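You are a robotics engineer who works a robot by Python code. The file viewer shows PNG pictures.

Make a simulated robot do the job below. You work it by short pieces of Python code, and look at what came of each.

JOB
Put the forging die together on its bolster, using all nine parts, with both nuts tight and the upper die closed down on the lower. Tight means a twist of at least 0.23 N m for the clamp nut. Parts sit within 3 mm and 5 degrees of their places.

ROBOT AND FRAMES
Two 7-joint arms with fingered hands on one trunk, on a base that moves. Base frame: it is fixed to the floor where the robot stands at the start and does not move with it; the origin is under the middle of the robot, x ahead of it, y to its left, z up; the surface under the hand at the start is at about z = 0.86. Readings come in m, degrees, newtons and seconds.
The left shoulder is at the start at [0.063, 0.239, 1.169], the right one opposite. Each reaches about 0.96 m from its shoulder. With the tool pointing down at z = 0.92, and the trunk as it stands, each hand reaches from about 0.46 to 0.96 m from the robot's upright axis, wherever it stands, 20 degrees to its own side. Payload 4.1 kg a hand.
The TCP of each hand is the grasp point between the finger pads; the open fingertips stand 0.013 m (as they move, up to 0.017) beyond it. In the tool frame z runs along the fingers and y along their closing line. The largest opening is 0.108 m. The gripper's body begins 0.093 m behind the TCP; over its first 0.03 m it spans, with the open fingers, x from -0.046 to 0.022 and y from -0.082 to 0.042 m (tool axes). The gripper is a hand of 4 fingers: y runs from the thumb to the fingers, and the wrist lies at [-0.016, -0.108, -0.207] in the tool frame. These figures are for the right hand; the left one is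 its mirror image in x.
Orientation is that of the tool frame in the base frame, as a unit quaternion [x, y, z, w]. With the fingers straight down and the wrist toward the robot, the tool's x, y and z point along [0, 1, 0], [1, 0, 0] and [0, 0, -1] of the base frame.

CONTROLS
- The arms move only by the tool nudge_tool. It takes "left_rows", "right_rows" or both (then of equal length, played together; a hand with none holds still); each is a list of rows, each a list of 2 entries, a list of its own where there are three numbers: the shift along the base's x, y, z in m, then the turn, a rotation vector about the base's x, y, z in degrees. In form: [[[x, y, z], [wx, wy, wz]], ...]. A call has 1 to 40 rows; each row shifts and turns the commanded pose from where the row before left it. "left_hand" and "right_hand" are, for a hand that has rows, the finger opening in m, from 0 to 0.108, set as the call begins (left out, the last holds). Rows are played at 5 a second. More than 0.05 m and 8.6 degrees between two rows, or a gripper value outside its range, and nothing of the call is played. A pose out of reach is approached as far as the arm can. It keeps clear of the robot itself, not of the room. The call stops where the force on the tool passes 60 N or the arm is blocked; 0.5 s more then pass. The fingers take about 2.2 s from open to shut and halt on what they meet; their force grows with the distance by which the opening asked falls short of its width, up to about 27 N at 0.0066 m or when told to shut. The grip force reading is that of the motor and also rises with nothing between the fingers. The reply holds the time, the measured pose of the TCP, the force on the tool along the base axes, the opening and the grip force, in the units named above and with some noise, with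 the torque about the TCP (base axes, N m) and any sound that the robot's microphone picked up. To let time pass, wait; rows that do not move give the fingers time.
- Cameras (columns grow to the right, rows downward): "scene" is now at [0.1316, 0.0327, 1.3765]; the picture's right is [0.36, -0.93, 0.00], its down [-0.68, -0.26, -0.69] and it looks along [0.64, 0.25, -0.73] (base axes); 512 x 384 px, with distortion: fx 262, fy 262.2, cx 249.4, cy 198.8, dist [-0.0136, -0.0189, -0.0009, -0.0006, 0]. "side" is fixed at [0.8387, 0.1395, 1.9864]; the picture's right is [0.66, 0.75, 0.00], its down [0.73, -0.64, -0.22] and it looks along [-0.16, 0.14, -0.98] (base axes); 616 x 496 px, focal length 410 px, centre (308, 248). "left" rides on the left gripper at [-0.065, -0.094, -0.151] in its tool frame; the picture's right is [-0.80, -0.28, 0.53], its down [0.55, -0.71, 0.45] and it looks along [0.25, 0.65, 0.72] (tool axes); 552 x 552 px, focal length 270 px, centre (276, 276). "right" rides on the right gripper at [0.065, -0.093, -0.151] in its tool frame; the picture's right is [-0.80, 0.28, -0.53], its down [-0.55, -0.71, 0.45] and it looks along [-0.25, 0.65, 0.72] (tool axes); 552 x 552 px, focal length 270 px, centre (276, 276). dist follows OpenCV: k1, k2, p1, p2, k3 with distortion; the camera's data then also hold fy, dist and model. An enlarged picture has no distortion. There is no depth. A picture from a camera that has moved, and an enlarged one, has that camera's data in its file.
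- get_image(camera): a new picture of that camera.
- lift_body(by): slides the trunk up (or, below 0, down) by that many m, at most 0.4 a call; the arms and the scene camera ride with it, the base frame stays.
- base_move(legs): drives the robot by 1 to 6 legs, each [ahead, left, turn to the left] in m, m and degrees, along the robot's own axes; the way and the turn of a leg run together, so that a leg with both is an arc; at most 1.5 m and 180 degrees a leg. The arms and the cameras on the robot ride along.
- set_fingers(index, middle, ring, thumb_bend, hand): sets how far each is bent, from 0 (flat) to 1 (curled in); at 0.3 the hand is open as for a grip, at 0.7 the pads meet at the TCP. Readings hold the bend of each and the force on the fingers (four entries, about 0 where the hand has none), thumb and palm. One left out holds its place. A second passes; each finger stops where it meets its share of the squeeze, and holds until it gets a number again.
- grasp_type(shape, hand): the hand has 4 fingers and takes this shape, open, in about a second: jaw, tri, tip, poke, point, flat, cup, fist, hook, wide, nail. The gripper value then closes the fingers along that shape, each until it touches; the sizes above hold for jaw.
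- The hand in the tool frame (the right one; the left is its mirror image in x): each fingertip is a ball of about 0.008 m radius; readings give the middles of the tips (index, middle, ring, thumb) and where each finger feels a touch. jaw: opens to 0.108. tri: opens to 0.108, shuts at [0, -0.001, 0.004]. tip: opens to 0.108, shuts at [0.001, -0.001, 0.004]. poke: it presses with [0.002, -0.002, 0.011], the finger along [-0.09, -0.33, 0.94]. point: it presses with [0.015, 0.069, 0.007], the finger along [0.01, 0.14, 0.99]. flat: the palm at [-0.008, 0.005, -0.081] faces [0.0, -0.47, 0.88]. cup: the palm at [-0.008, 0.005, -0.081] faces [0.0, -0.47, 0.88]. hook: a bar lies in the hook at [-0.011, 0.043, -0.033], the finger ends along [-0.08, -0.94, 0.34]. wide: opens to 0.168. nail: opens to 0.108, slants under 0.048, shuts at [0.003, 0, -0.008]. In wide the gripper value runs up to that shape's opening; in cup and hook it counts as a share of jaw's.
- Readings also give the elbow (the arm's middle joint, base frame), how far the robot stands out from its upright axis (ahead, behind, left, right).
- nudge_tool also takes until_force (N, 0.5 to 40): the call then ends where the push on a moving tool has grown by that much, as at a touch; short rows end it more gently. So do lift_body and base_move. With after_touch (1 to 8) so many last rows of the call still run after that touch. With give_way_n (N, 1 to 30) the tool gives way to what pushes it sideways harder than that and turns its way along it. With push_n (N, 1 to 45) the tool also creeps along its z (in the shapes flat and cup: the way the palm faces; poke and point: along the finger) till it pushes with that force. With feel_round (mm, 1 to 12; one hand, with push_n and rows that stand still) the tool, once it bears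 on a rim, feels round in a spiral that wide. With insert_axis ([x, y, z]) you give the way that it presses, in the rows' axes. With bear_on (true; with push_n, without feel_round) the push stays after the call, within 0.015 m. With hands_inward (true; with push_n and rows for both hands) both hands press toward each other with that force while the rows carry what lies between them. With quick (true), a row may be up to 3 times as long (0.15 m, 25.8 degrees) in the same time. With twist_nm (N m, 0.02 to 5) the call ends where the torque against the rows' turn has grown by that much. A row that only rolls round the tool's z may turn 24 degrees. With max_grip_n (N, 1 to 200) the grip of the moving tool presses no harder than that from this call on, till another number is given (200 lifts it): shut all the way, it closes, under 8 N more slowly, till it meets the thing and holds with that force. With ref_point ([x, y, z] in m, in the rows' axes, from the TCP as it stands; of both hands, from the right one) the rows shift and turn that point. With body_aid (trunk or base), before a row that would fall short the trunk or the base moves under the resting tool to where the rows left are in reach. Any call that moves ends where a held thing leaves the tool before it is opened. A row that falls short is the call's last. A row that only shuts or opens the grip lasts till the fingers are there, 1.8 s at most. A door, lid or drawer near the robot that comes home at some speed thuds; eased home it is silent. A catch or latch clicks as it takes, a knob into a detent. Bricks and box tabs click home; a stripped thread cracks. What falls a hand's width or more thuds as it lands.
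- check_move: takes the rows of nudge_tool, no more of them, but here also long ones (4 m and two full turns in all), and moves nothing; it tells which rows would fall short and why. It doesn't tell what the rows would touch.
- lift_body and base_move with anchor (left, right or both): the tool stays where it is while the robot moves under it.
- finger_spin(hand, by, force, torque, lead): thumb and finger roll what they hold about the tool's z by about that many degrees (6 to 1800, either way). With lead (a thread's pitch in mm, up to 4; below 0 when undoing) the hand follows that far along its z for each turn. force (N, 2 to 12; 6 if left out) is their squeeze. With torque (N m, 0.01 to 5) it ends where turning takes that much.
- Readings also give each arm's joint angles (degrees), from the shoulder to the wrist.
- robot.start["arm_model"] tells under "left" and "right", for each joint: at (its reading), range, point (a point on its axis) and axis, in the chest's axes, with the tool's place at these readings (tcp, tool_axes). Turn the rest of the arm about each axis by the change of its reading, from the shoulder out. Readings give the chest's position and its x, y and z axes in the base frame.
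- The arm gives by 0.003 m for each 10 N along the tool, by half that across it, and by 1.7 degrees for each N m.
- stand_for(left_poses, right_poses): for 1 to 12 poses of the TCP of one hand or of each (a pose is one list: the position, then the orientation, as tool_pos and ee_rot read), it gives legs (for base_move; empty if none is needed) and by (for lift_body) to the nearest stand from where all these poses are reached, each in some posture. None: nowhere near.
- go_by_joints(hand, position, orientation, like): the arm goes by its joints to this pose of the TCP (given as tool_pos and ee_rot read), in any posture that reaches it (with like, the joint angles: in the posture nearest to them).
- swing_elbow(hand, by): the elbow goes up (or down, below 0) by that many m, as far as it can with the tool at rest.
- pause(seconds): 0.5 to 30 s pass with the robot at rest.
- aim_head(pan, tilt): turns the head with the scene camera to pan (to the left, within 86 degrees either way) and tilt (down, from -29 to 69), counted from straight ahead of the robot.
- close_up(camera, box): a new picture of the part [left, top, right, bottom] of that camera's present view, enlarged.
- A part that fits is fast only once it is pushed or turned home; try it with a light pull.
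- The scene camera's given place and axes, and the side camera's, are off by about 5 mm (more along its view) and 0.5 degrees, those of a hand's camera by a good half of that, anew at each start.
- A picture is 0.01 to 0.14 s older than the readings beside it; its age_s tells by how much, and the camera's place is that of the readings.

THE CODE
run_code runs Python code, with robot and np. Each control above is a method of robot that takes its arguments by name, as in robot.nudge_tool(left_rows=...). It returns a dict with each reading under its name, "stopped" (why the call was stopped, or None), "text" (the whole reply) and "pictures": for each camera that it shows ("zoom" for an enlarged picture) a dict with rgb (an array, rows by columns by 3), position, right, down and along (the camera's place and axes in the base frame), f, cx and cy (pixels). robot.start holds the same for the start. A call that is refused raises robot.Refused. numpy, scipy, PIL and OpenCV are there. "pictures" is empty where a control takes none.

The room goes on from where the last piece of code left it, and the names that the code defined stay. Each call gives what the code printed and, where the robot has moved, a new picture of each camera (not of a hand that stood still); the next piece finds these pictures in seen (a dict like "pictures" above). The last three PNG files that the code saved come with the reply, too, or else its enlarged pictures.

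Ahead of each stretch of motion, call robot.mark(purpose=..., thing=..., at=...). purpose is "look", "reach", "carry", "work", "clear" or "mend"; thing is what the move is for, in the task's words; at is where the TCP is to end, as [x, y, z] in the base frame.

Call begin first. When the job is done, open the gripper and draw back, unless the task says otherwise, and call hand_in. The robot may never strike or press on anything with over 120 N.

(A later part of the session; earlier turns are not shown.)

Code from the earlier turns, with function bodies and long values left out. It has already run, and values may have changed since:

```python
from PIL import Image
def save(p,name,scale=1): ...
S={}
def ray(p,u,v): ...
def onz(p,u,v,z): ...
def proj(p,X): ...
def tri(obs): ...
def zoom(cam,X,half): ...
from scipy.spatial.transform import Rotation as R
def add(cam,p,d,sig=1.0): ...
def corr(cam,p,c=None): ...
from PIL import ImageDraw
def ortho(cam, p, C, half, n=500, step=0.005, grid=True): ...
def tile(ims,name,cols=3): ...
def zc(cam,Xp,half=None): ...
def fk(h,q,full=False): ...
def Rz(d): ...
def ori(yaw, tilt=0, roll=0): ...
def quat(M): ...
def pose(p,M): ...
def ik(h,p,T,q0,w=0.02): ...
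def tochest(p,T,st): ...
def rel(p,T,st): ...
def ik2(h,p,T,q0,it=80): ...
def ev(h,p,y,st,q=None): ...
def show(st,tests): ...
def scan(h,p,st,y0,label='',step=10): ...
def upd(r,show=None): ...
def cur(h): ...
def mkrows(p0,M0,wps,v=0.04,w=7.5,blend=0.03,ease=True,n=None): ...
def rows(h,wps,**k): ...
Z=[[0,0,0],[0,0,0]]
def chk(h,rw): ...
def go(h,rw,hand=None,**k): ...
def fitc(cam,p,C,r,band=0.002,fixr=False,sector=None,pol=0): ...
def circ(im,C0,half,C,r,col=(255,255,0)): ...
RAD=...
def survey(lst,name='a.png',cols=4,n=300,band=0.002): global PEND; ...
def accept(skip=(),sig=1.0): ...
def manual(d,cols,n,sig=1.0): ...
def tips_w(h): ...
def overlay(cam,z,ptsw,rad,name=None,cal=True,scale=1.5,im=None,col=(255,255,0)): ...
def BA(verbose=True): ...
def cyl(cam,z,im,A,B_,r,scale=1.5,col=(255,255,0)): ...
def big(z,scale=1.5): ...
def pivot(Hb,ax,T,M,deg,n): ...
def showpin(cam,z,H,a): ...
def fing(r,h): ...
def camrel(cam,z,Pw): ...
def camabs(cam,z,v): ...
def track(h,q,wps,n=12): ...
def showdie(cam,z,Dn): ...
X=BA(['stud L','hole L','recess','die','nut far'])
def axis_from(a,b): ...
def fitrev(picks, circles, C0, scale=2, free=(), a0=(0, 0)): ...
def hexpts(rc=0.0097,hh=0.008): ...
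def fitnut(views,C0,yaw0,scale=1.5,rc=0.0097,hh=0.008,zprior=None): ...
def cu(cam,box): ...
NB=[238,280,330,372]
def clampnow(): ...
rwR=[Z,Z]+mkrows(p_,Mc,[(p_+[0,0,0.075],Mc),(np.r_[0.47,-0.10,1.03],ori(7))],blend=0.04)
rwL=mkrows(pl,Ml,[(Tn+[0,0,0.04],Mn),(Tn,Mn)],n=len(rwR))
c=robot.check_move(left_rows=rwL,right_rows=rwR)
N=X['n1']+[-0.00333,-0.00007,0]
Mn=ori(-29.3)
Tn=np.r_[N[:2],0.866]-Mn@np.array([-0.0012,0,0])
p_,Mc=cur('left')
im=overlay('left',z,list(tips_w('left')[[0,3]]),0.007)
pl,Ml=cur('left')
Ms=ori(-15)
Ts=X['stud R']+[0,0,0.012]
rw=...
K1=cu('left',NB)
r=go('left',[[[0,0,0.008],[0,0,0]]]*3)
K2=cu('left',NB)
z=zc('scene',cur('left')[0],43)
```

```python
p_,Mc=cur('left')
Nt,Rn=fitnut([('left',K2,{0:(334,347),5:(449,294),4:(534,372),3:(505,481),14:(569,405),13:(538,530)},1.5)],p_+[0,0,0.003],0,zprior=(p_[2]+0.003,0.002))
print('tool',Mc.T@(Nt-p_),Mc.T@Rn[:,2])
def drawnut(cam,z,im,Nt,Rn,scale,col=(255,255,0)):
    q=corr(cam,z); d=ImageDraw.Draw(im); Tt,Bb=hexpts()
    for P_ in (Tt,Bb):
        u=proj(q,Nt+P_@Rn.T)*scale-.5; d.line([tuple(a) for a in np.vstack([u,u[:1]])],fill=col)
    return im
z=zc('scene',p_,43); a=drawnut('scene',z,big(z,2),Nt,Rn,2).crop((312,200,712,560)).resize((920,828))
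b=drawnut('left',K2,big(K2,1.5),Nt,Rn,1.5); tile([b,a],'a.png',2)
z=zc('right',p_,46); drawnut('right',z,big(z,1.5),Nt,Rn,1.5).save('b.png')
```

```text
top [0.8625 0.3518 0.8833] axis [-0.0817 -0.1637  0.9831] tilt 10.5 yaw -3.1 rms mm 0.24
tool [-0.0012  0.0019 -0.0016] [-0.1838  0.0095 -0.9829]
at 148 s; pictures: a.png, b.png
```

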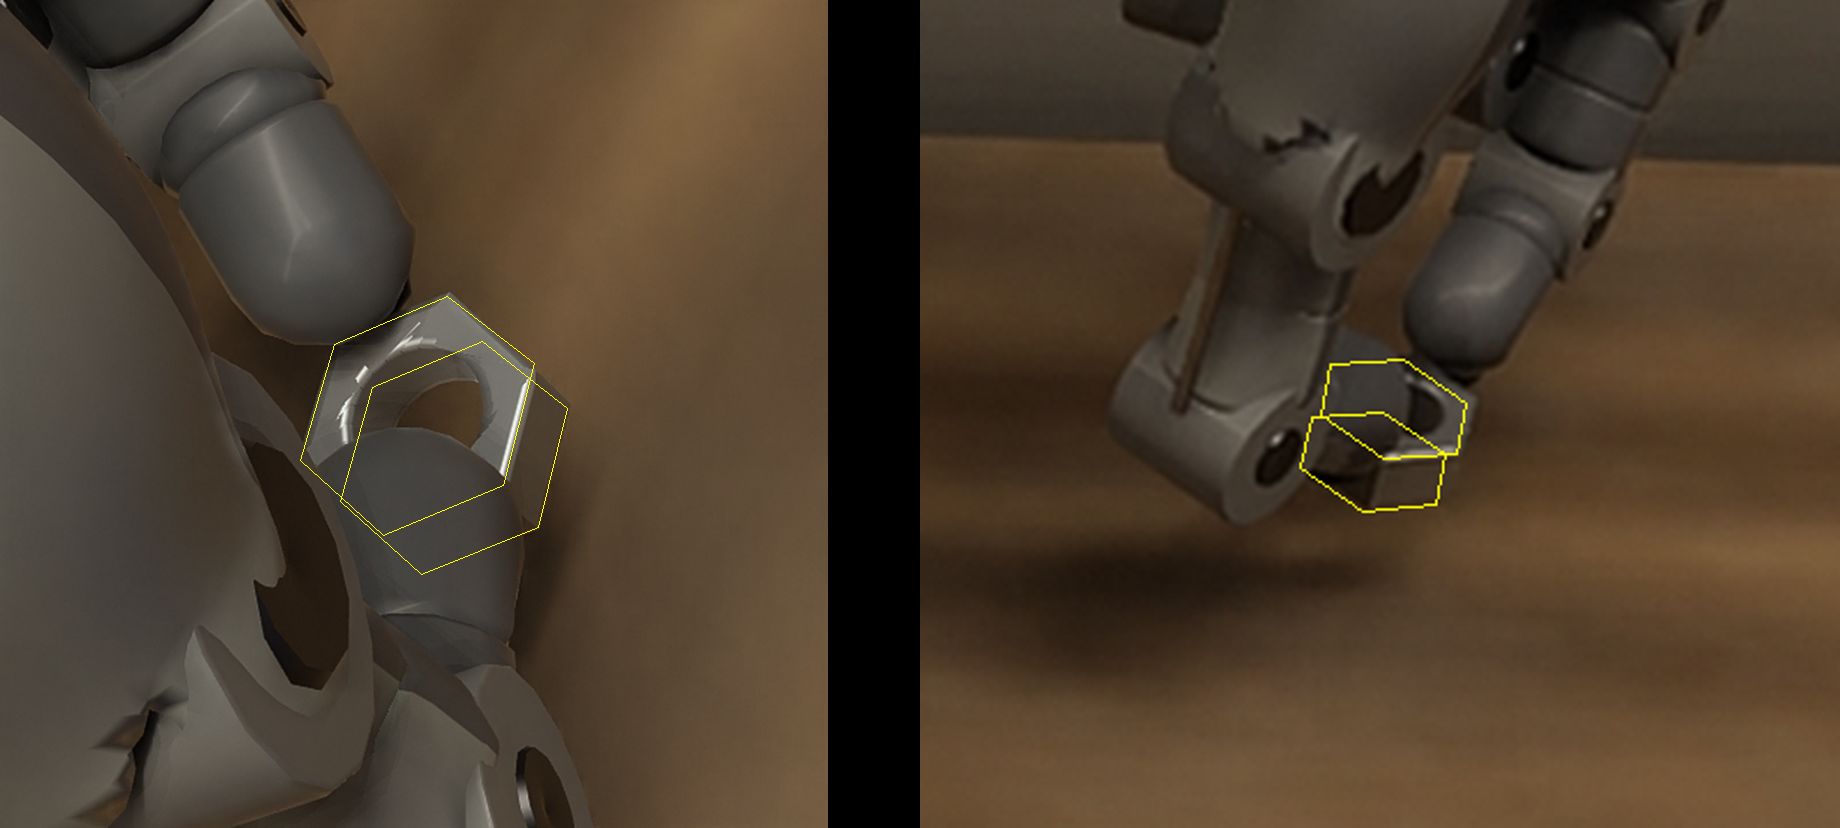

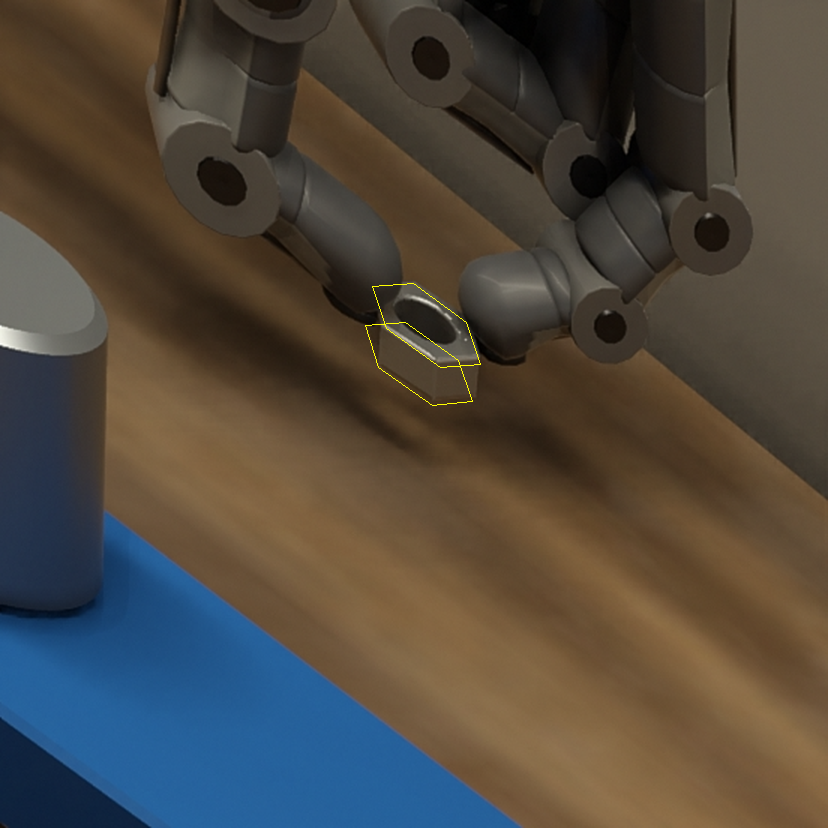

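```python
zr1=zc('right',p_,46)
r=upd(robot.pause(seconds=2),'left'); fing(r,'left')
K3=cu('left',NB); zr2=zc('right',p_,46)
tile([big(K2,1.2),big(K3,1.2),big(zr1,2.4).crop((330,200,992,862)),big(zr2,2.4).crop((330,200,992,862))],'a.png',2)
```

```text
t 149.6 stop None left pos [0.8614, 0.3537, 0.8816] yaw -29.1 z [ 0.001 -0.002 -1.   ] F [-0.5, 0.4, 0.4] M [-0.02, -0.04, 0.02] open 0.0115 grip 5.2 q [67.4, 23.7, -46.9, 53.2, 50.6, -59.1, 17.8]
{'mean force': [0.09, -0.08, -0.1], 'finger forces': [3.1, 0.1, 0.0, 0.1, 2.9, 0.0], 'fingertips': [[-0.0023, 0.0125, -0.0079], [0.0088, -0.0027, -0.0612], [0.0271, -0.0048, -0.0688], [-0.0008, -0.0127, -0.0092]], 'touch': [[-0.0001, 0.0092, -0.0023], None, None, [0.0001, -0.0081, -0.001]]}
at 150 s; pictures: scene, side, a.png
```

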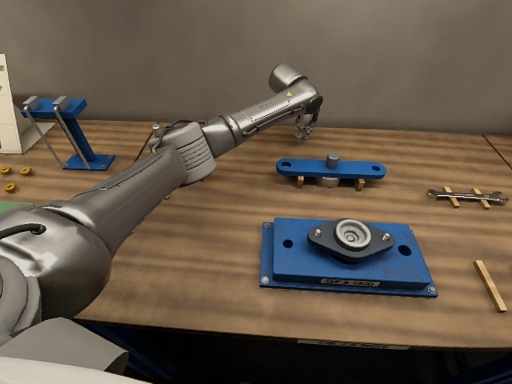

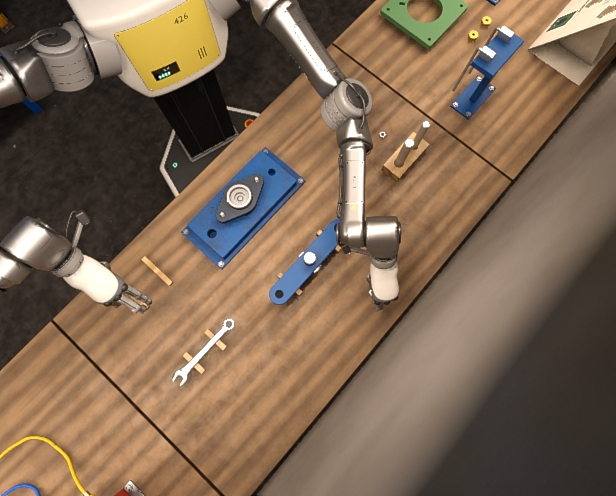

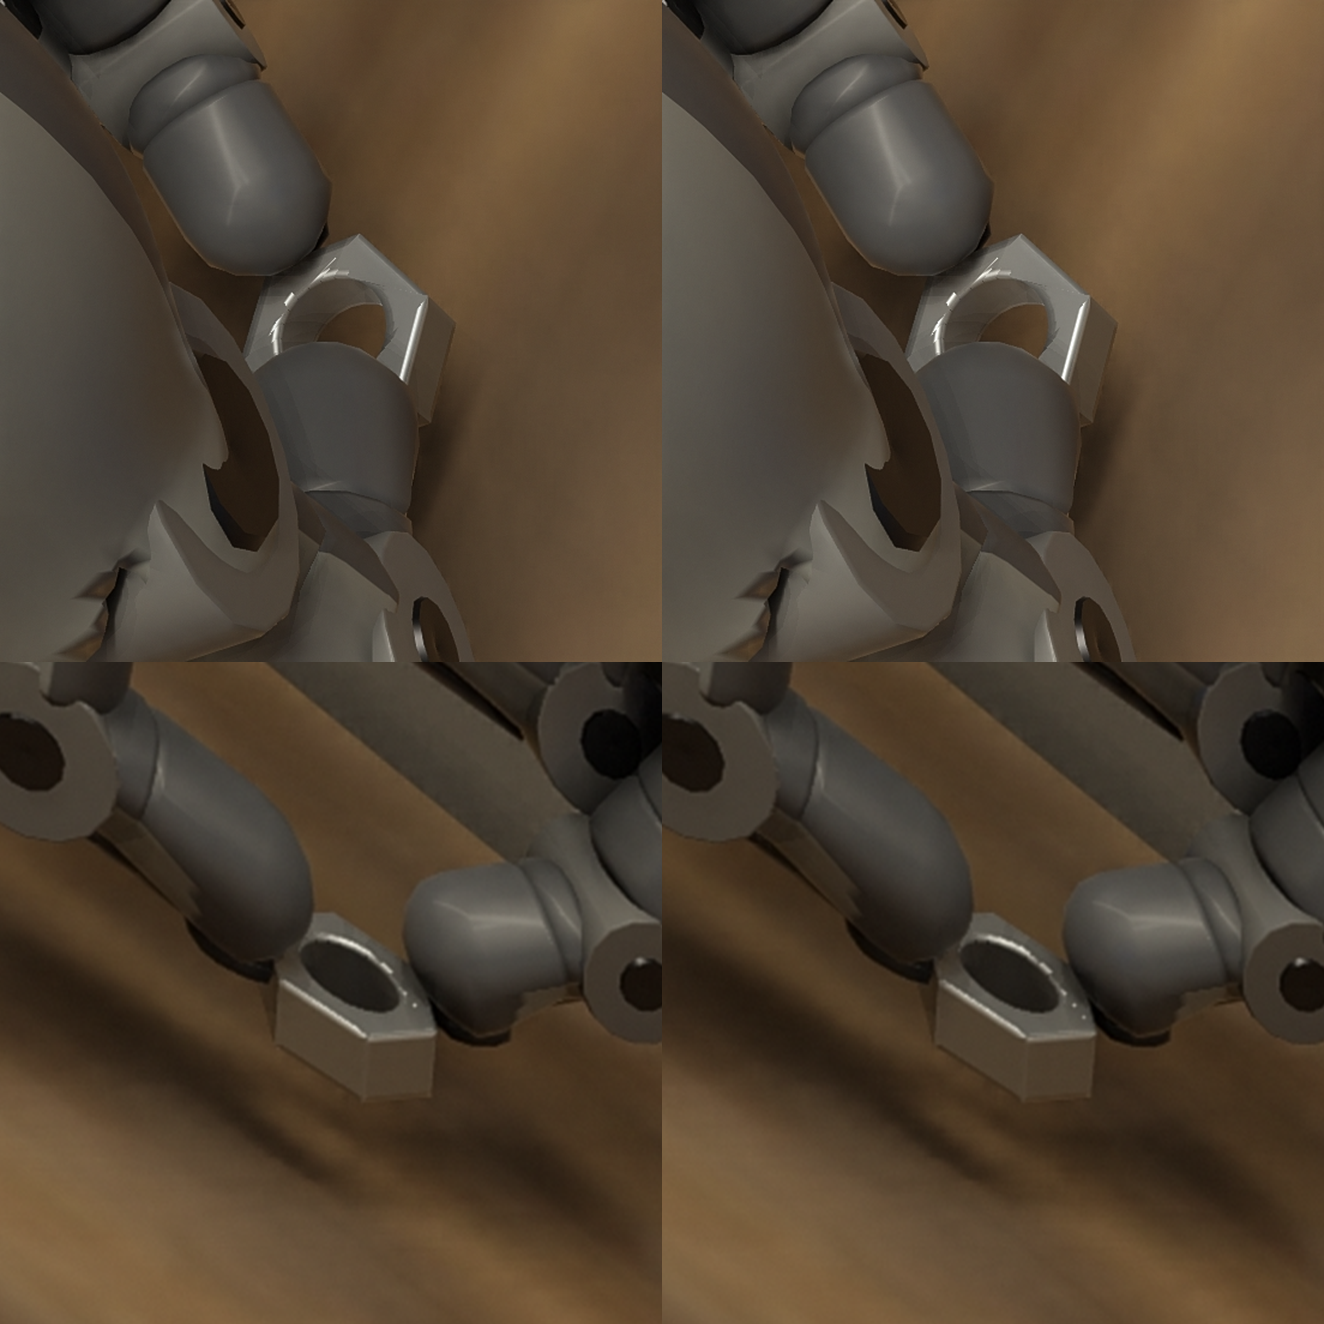

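```python
p_,Mc=cur('left'); nt=Mc.T@(Nt-p_); na=Mc.T@Rn[:,2]; Ncam=camrel('left',K2,Nt)
def levelled(M0,na):
    n=M0@na; k=np.cross(n,[0,0,1.]); s=np.linalg.norm(k)
    return R.from_rotvec(k/s*np.arcsin(s)).as_matrix()@M0 if s>1e-6 else M0
Ms=levelled(ori(-15),na); Sr=X['stud R']+[0,0.001,0]
Th=Sr+[0,0,0.008+0.007]-Ms@nt
rw=rows('left',[(p_+[-0.015,-0.005,0.105],Mc),(np.r_[0.56,0.2,0.99],Ms),(Th+[0,0,0.018],Ms),(Th,Ms)],blend=0.04,v=0.026)+[Z]
c=chk('left',rw+mkrows(Th,Ms,[(Th-[0,0,0.025],Ms)]))
if 'every row' in c['text']: r=go('left',rw); fing(r,'left')
K3=cu('left',NB); big(K3,1.5).save('b.png')
survey([('left','stud R'),('left','hole R'),('right','stud R'),('side','stud R')],cols=4,n=350)
p_,Mc=cur('left'); z=zc('scene',p_,43); save(z,'c.png',2)
```

```text
25 rows: every row is in reach
left fingertips at the last pose, as now bent (base frame): [[0.459, 0.181, 0.951], [0.448, 0.205, 1.001], [0.451, 0.224, 1.005], [0.434, 0.189, 0.951]]
t 154.9 stop None left pos [0.4463, 0.1836, 0.9668] yaw -15.0 z [-0.034 -0.174 -0.984] F [0.0, -0.7, 0.6] M [0.01, 0.01, -0.02] open 0.0065 grip 3.2 q [69.2, 21.6, -68.8, 128.8, 36.1, -104.6, 104.6]
{'finger forces': [3.3, 0.0, 0.0, 0.0, 3.4, 0.0], 'fingertips': [[-0.0022, 0.011, -0.0068], [0.0086, -0.0042, -0.0587], [0.0265, -0.0055, -0.0671], [-0.0008, -0.0137, -0.0078]], 'touch': [[-0.0001, 0.0076, -0.0004], None, None, [0.0021, -0.0082, -0.0004]]}
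0 left stud R d [-1.93  1.26] r 3.92
1 left hole R d [1.2  0.16] r 14.11
2 right stud R d [-0.52 -0.02] r 4.07
3 side stud R d [ 2.4  -2.38] r 3.83
at 155 s; pictures: scene, left, side, b.png, a.png, c.png
```

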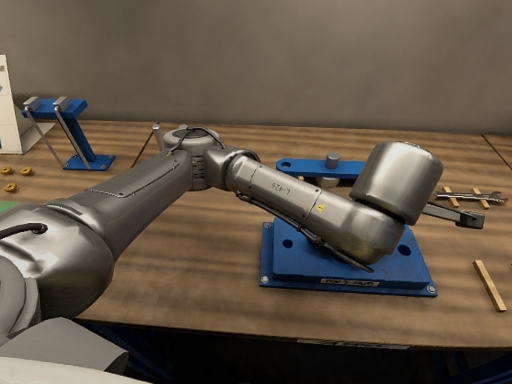

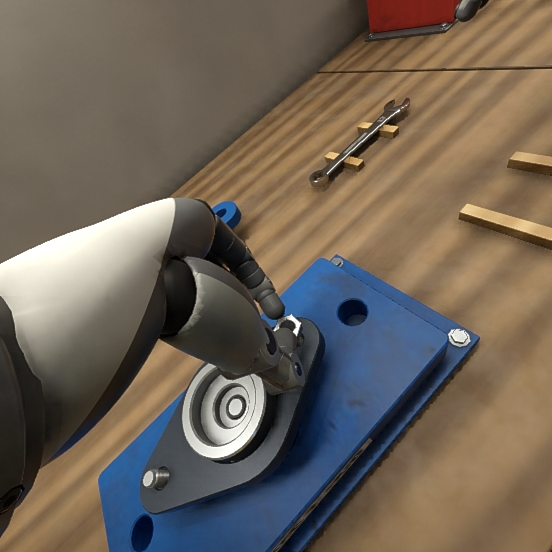

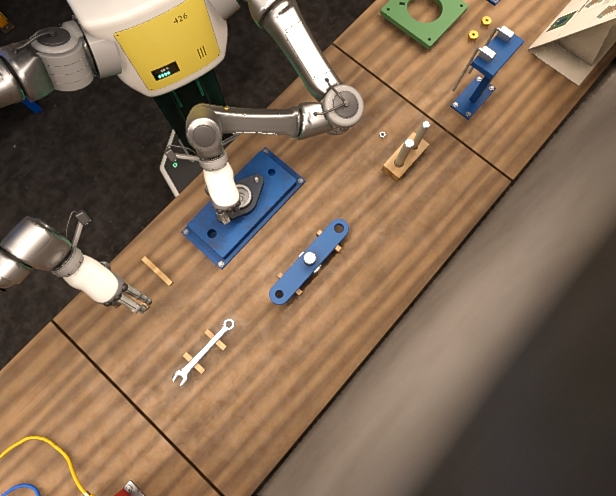

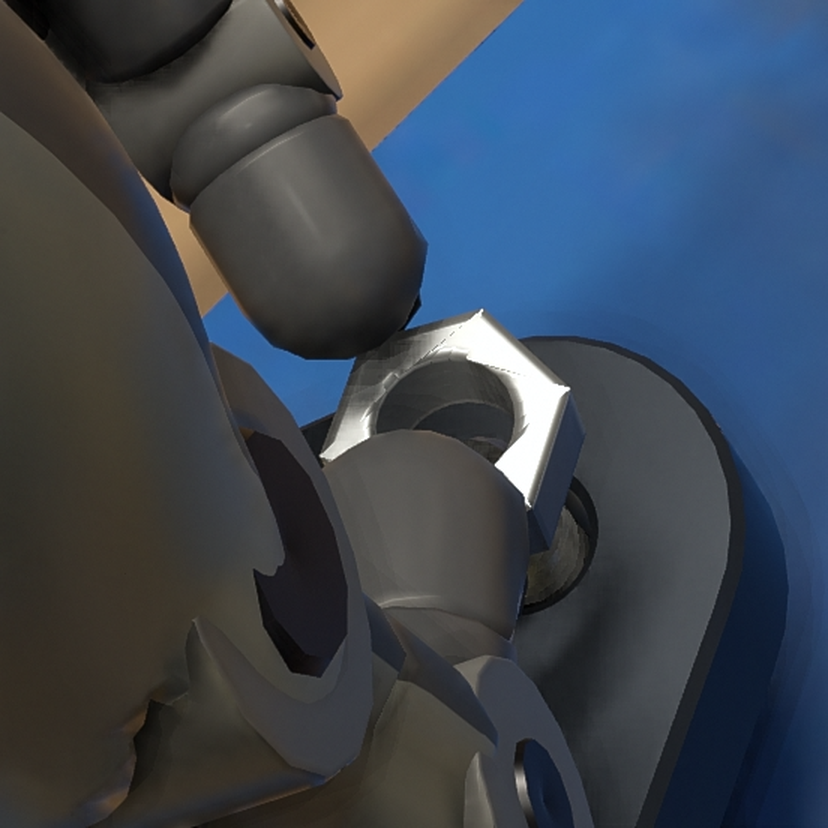

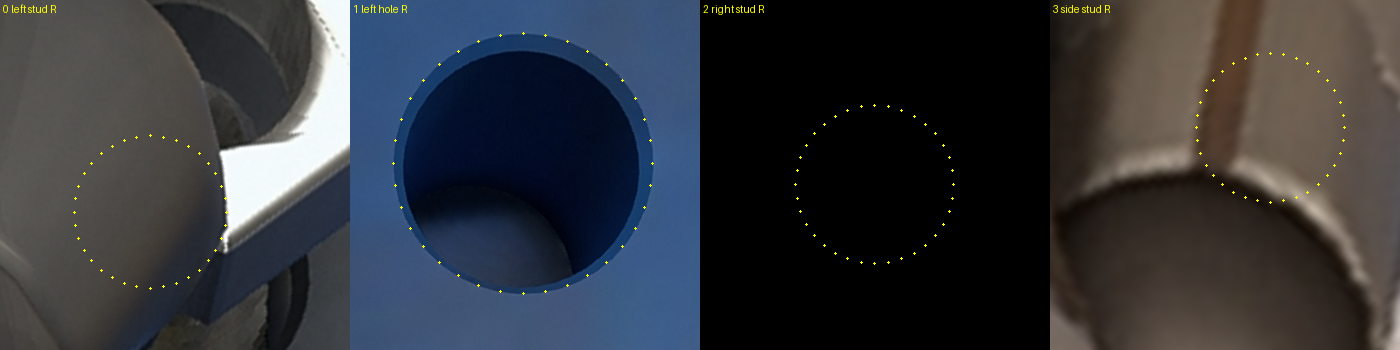

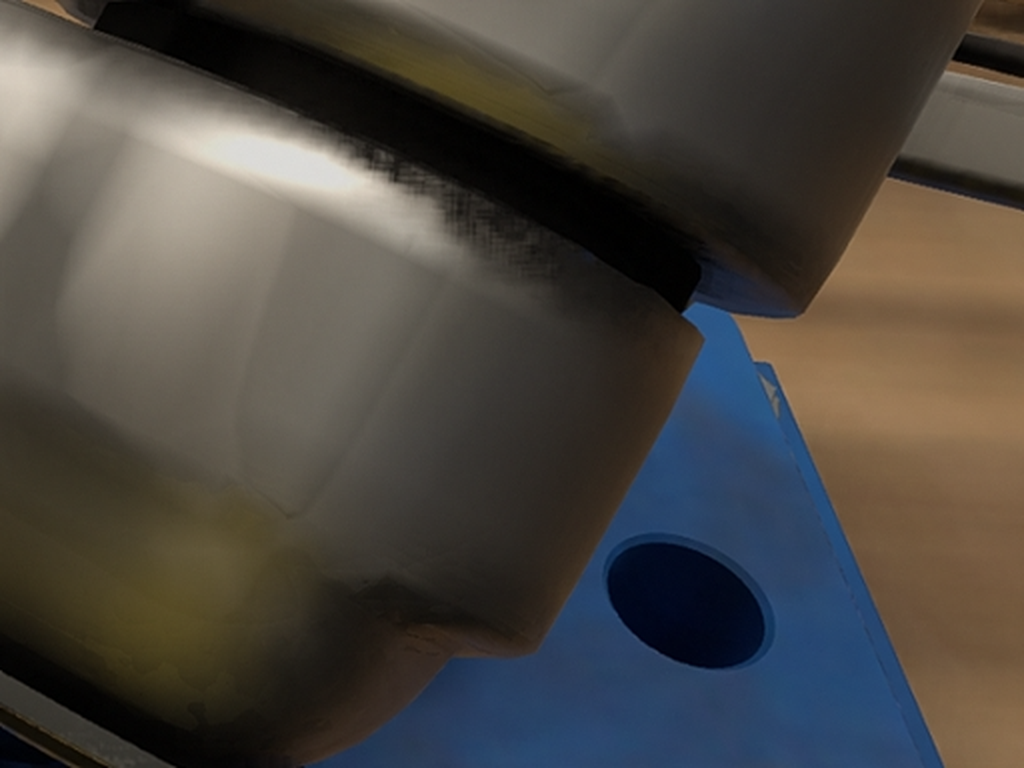

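```python
Nt,Rn=fitnut([('left',K3,{0:(357,356),1:(321,458),5:(483,311),4:(570,387),3:(531,506),14:(585,436),13:(549,549)},1.5)],p_+[0,0,0.001],12,zprior=(p_[2]+0.0005,0.0015))
print('tool',Mc.T@(Nt-p_),Mc.T@Rn[:,2],'bottom',Nt-Rn[:,2]*0.008)
survey([('left','stud L'),('left','hole R'),('left','die2'),('left','cR2')],cols=4,n=400)
im=drawnut('left',K3,big(K3,1.5),Nt,Rn,1.5); cyl('left',K3,im,X['stud R'],X['stud R']-[0,0,0.011],0.005,col=(255,0,0)); im.save('b.png')
z=zc('side',p_,52); drawnut('side',z,big(z,1.5),Nt,Rn,1.5).save('c.png')
```

```text
top [0.4451 0.1808 0.9688] axis [-0.0494 -0.1565  0.9864] tilt 9.4 yaw 9.5 rms mm 0.21
tool [-0.0033 -0.0004 -0.0015] [-0.3363  0.0049 -0.9417] bottom [0.4455 0.1821 0.9609]
0 left stud L d [0.83 1.69] r 4.04
1 left hole R d [1.2  0.17] r 14.11
2 left die2 d [0.75 0.05] r 32.15
3 left cR2 d [ 0.94 -0.07] r 6.78
at 155 s; pictures: a.png, b.png, c.png
```

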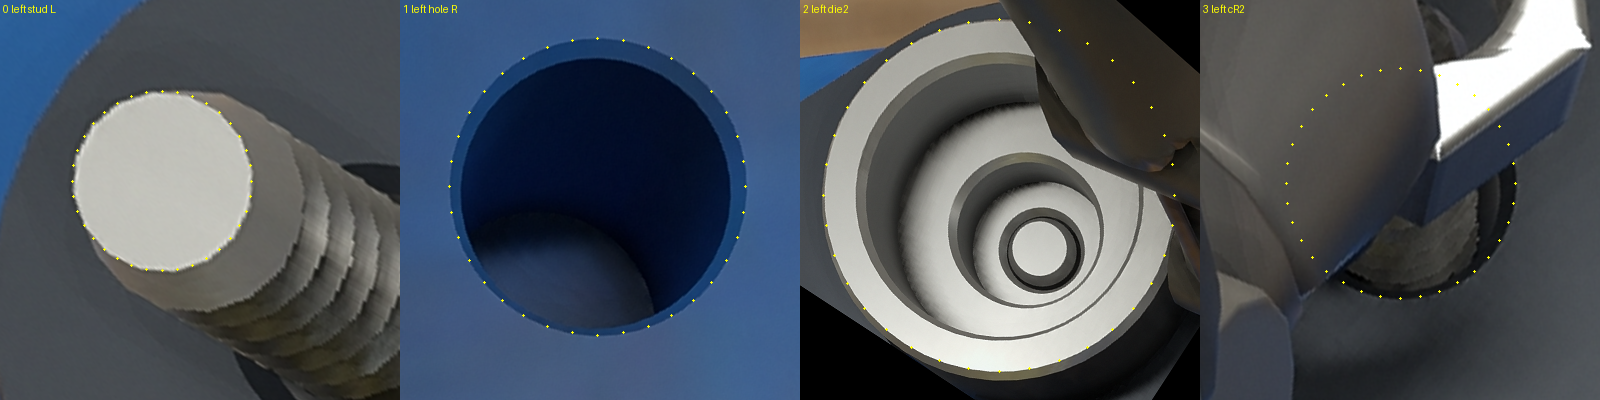

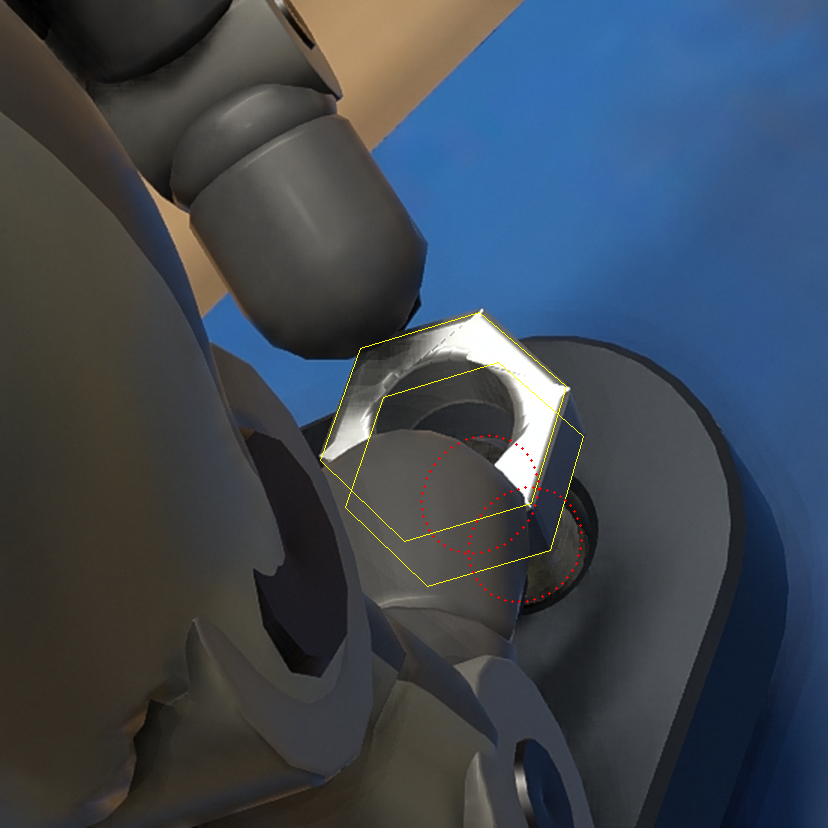

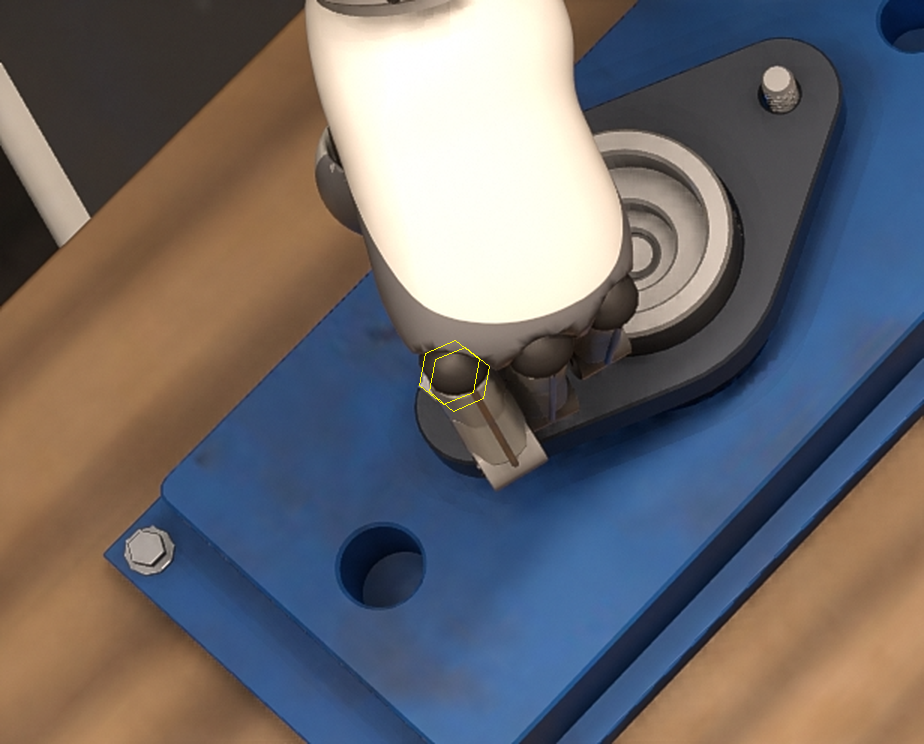

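```python
Sr=X['stud R']+[0.001,0.0006,0]
nt=Mc.T@(Nt-p_); Ms=ori(-15)
Th=Sr+[-0.0002,-0.0005,0.008+0.004]-Ms@nt
r=go('left',rows('left',[(Th,Ms)],n=5)+[Z]); fing(r,'left')
K3=cu('left',NB); big(K3,1.5).save('b.png')
survey([('left','stud L'),('left','hole R'),('left','die2'),('left','cR2')],cols=4,n=400)
p_,Mc=cur('left'); z=zc('side',p_,52); big(z,1.5).save('c.png')
```

```text
t 156.6 stop None left pos [0.45, 0.1875, 0.9643] yaw -15.0 z [-0.008 -0.003 -1.   ] F [0.7, 0.0, -0.7] M [0.01, -0.01, 0.02] open 0.0066 grip 3.2 q [81.4, 22.5, -76.4, 125.8, 47.3, -103.6, 108.9]
{'finger forces': [3.4, 0.1, 0.1, 0.0, 3.4, 0.1], 'fingertips': [[-0.0024, 0.0119, -0.0086], [0.0086, -0.0042, -0.0587], [0.0267, -0.0063, -0.066], [-0.0008, -0.0137, -0.0078]], 'touch': [[0.0004, 0.0078, 0.0008], None, None, [0.0021, -0.0081, 0.0002]]}
0 left stud L d [0.38 0.47] r 4.01
1 left hole R d [0.33 0.32] r 14.05
2 left die2 d [ 0.01 -0.6 ] r 31.85
3 left cR2 d [ 0.26 -0.02] r 6.81
at 157 s; pictures: scene, left, side, b.png, a.png, c.png
```

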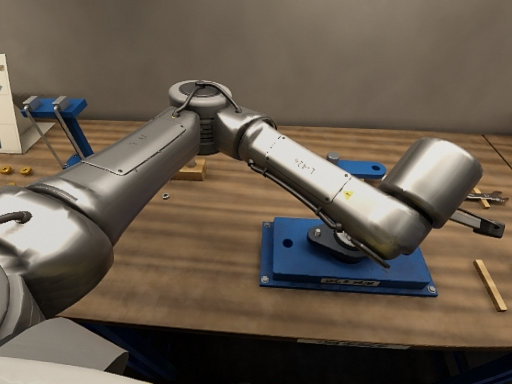

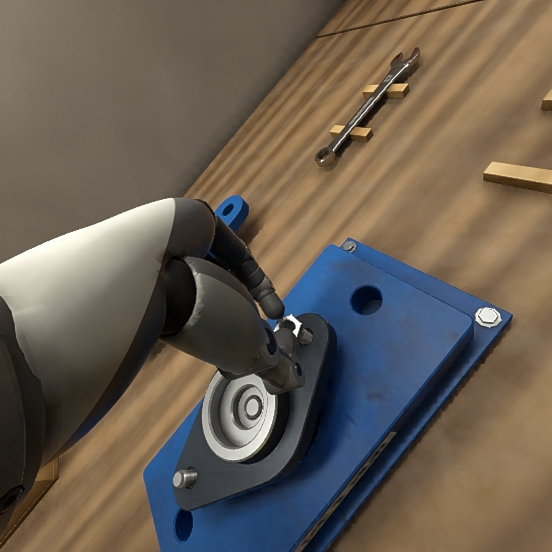

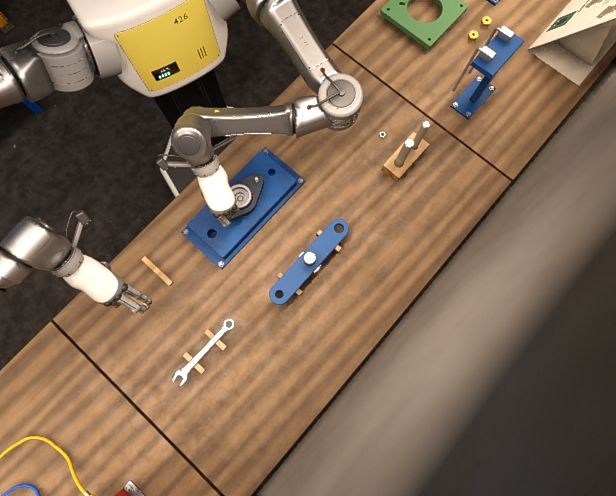

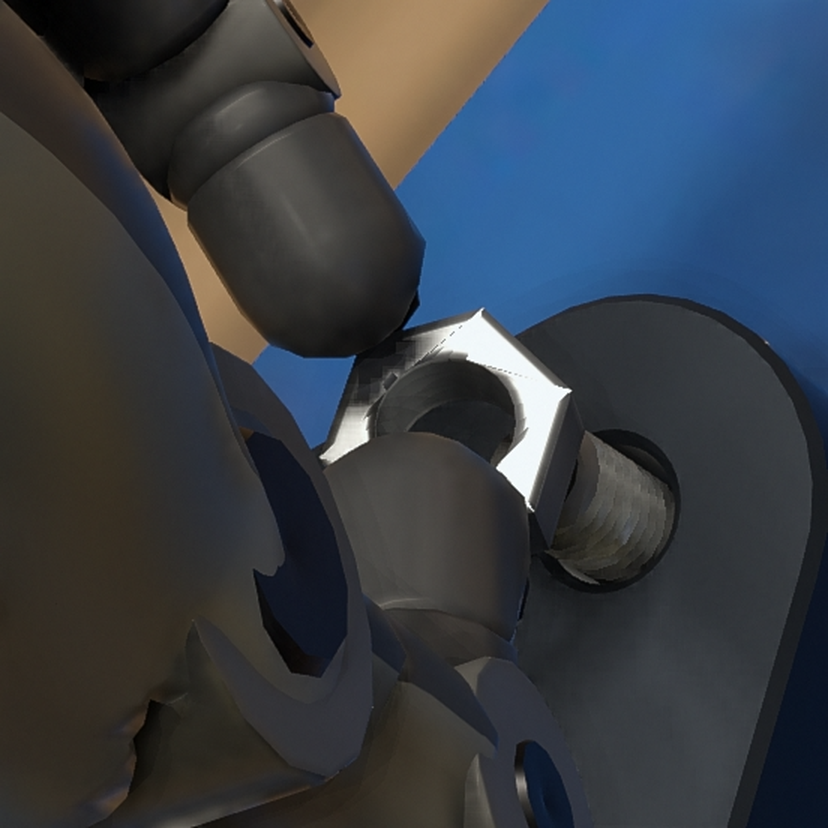

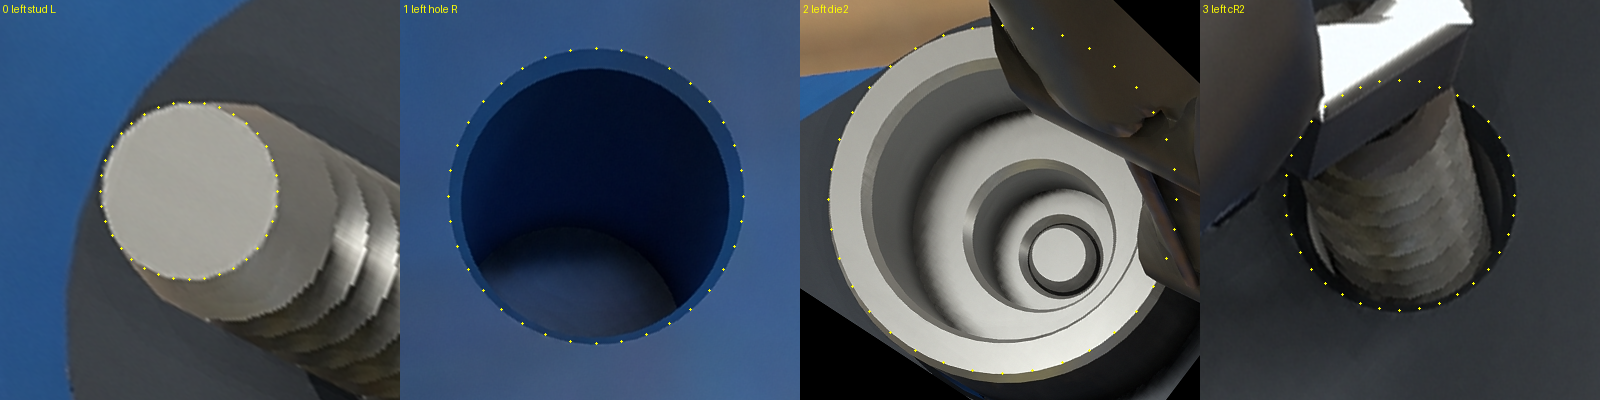

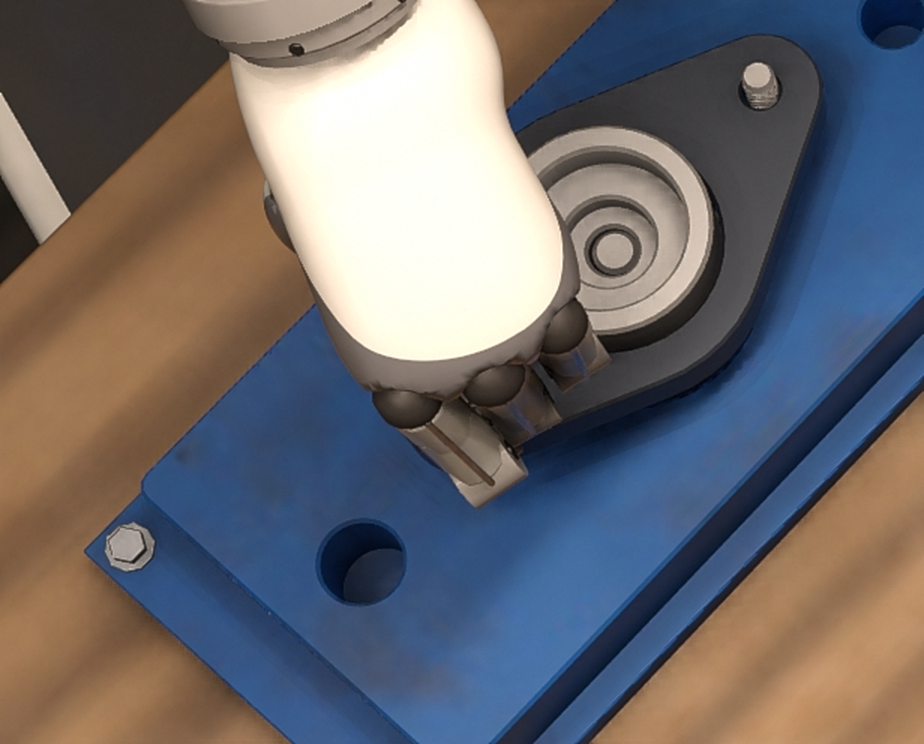

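```python
Nt,Rn=fitnut([('left',K3,{0:(357,358),1:(321,459),5:(482,310),4:(571,390),3:(531,510),14:(585,435),13:(547,551)},1.5)],p_+[0,0,0.001],12,zprior=(p_[2]+0.001,0.001))
nt=Mc.T@(Nt-p_); na=Mc.T@Rn[:,2]; print('tool',nt,na,'bottom',Nt-Rn[:,2]*0.008)
Sr=X['stud R']+[0.0005,0.0004,0]
Ms=levelled(Mc,na); Th=Sr+[0,0,0.008+0.003]-Ms@nt
rw=rows('left',[(Th+[0,0,0.001],Ms)],n=6)+[Z]
c=chk('left',rw+mkrows(Th,Ms,[(Th-[0,0,0.015],Ms)]))
if 'every row' in c['text']: r=go('left',rw); fing(r,'left')
K3=cu('left',NB); big(K3,1.5).save('b.png')
survey([('left','stud L'),('left','hole R'),('left','die2'),('left','cR2')],cols=4,n=400)
p_,Mc=cur('left'); z=zc('side',p_,52); big(z,1.5).save('c.png')
```

```text
top [0.449  0.1839 0.965 ] axis [-0.1049 -0.3101  0.9449] tilt 19.1 yaw 8.7 rms mm 0.25
tool [-0.0037 -0.0001 -0.0007] [-0.3315 -0.0274 -0.943 ] bottom [0.4498 0.1864 0.9574]
8 rows: every row is in reach
left fingertips at the last pose, as now bent (base frame): [[0.461, 0.182, 0.957], [0.454, 0.213, 1.001], [0.457, 0.232, 1.002], [0.437, 0.19, 0.957]]
t 158.1 stop stopped in row 6 (left hand): the held thing left the tool; the commanded pose is now the measured one left pos [0.45, 0.1852, 0.965] yaw -14.9 z [-0.087 -0.25  -0.964] F [0.0, -0.1, 1.0] M [-0.02, -0.02, -0.03] open 0.0001 grip 3.6 q [74.9, 28.8, -75.0, 130.5, 39.7, -92.1, 113.1]
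{'finger forces': [0.1, 0.0, 0.0, 0.0, 0.0, 0.0], 'fingertips': [[-0.0034, 0.0064, -0.0065], [0.009, -0.0043, -0.051], [0.0269, -0.0081, -0.0606], [-0.0013, -0.0066, -0.0075]]}
0 left stud L d [0.12 0.99] r 4.01
1 left hole R d [0.56 0.73] r 14.03
2 left die2 d [ 0.09 -0.21] r 31.97
3 left cR2 d [0.5  0.49] r 7.11
at 158 s; pictures: scene, left, side, b.png, a.png, c.png
```

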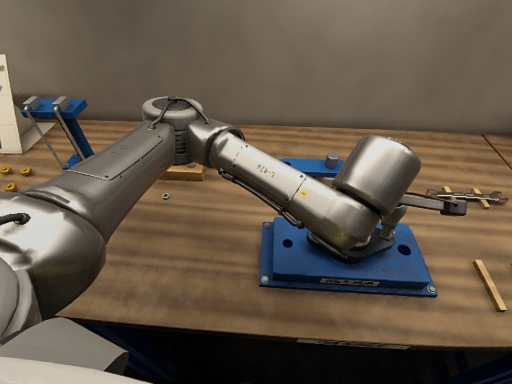

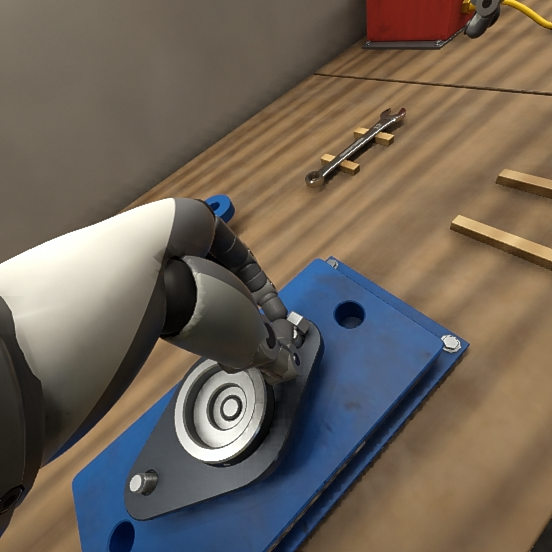

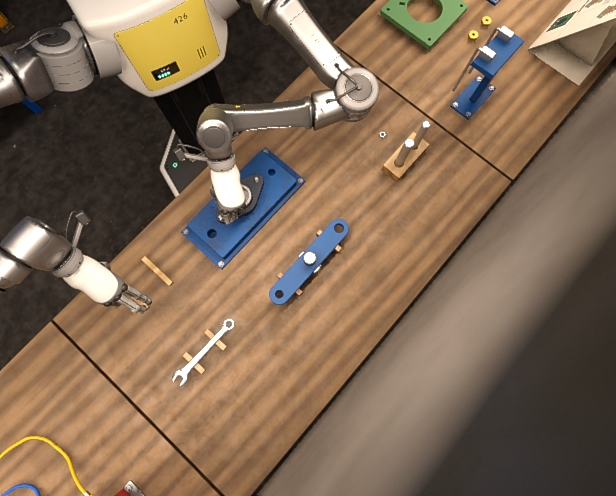

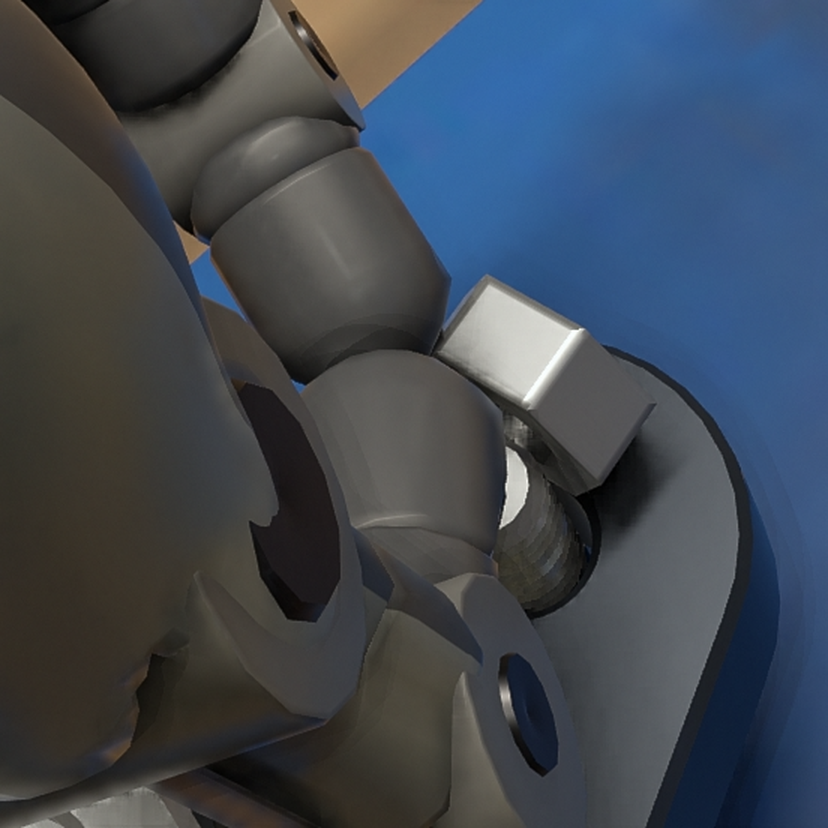

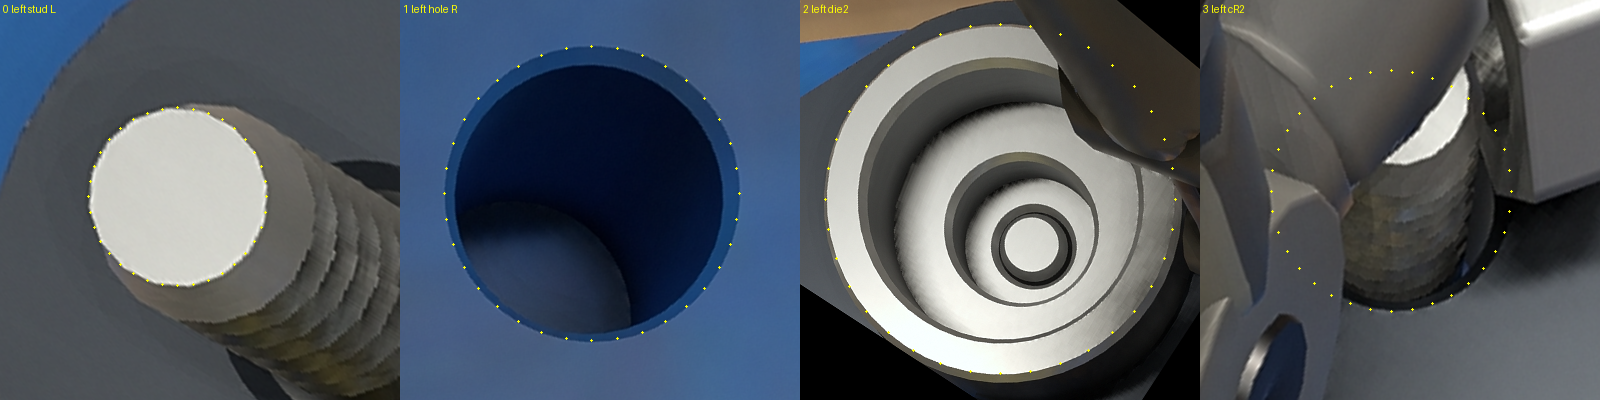

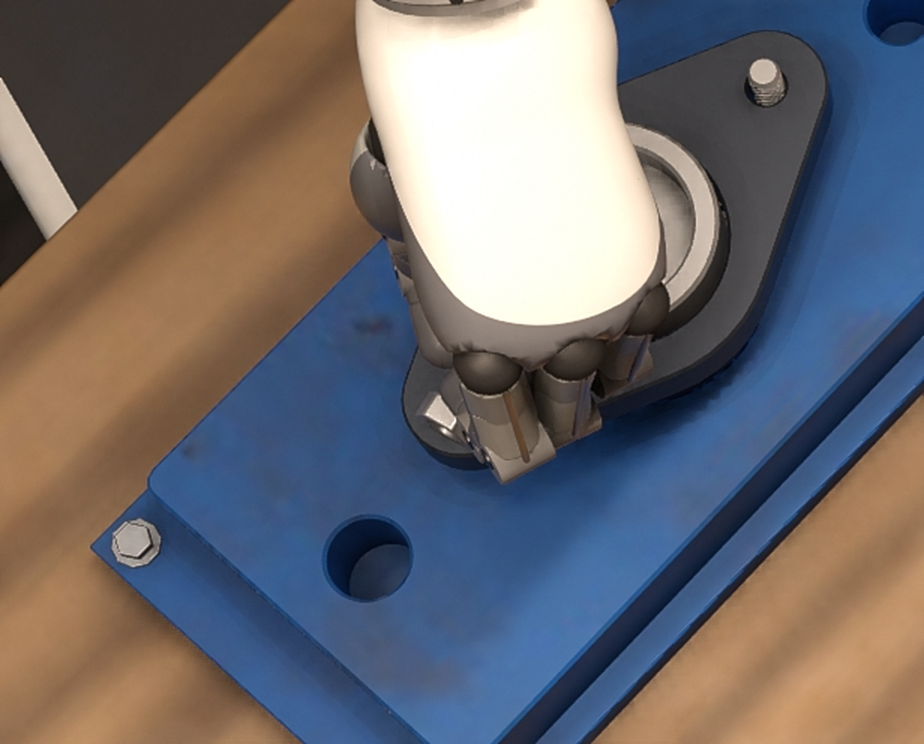

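```python
print(r['text'][-200:])
K4=cu('left',[255,285,347,377]); big(K4,1.8).save('a.png')
z=zc('side',X['stud R'],52); S['sn']=z; big(z,3).crop((624,444,1224,1044)).resize((900,900),Image.LANCZOS).save('b.png')
z=zc('scene',X['stud R'],43); S['cn']=z; big(z,2).save('c.png')
print(robot.get_image(camera='left')['text'])
```

```text
-0.1698, -0.0037], [0.1698, 0.9855, 0.0023], [0.0032, -0.0029, 1.0]]
head pan, tilt: [21.2, 46.3]
stopped in row 6 (left hand): the held thing left the tool; the commanded pose is now the measured one
taken
at 158 s; pictures: a.png, b.png, c.png
```

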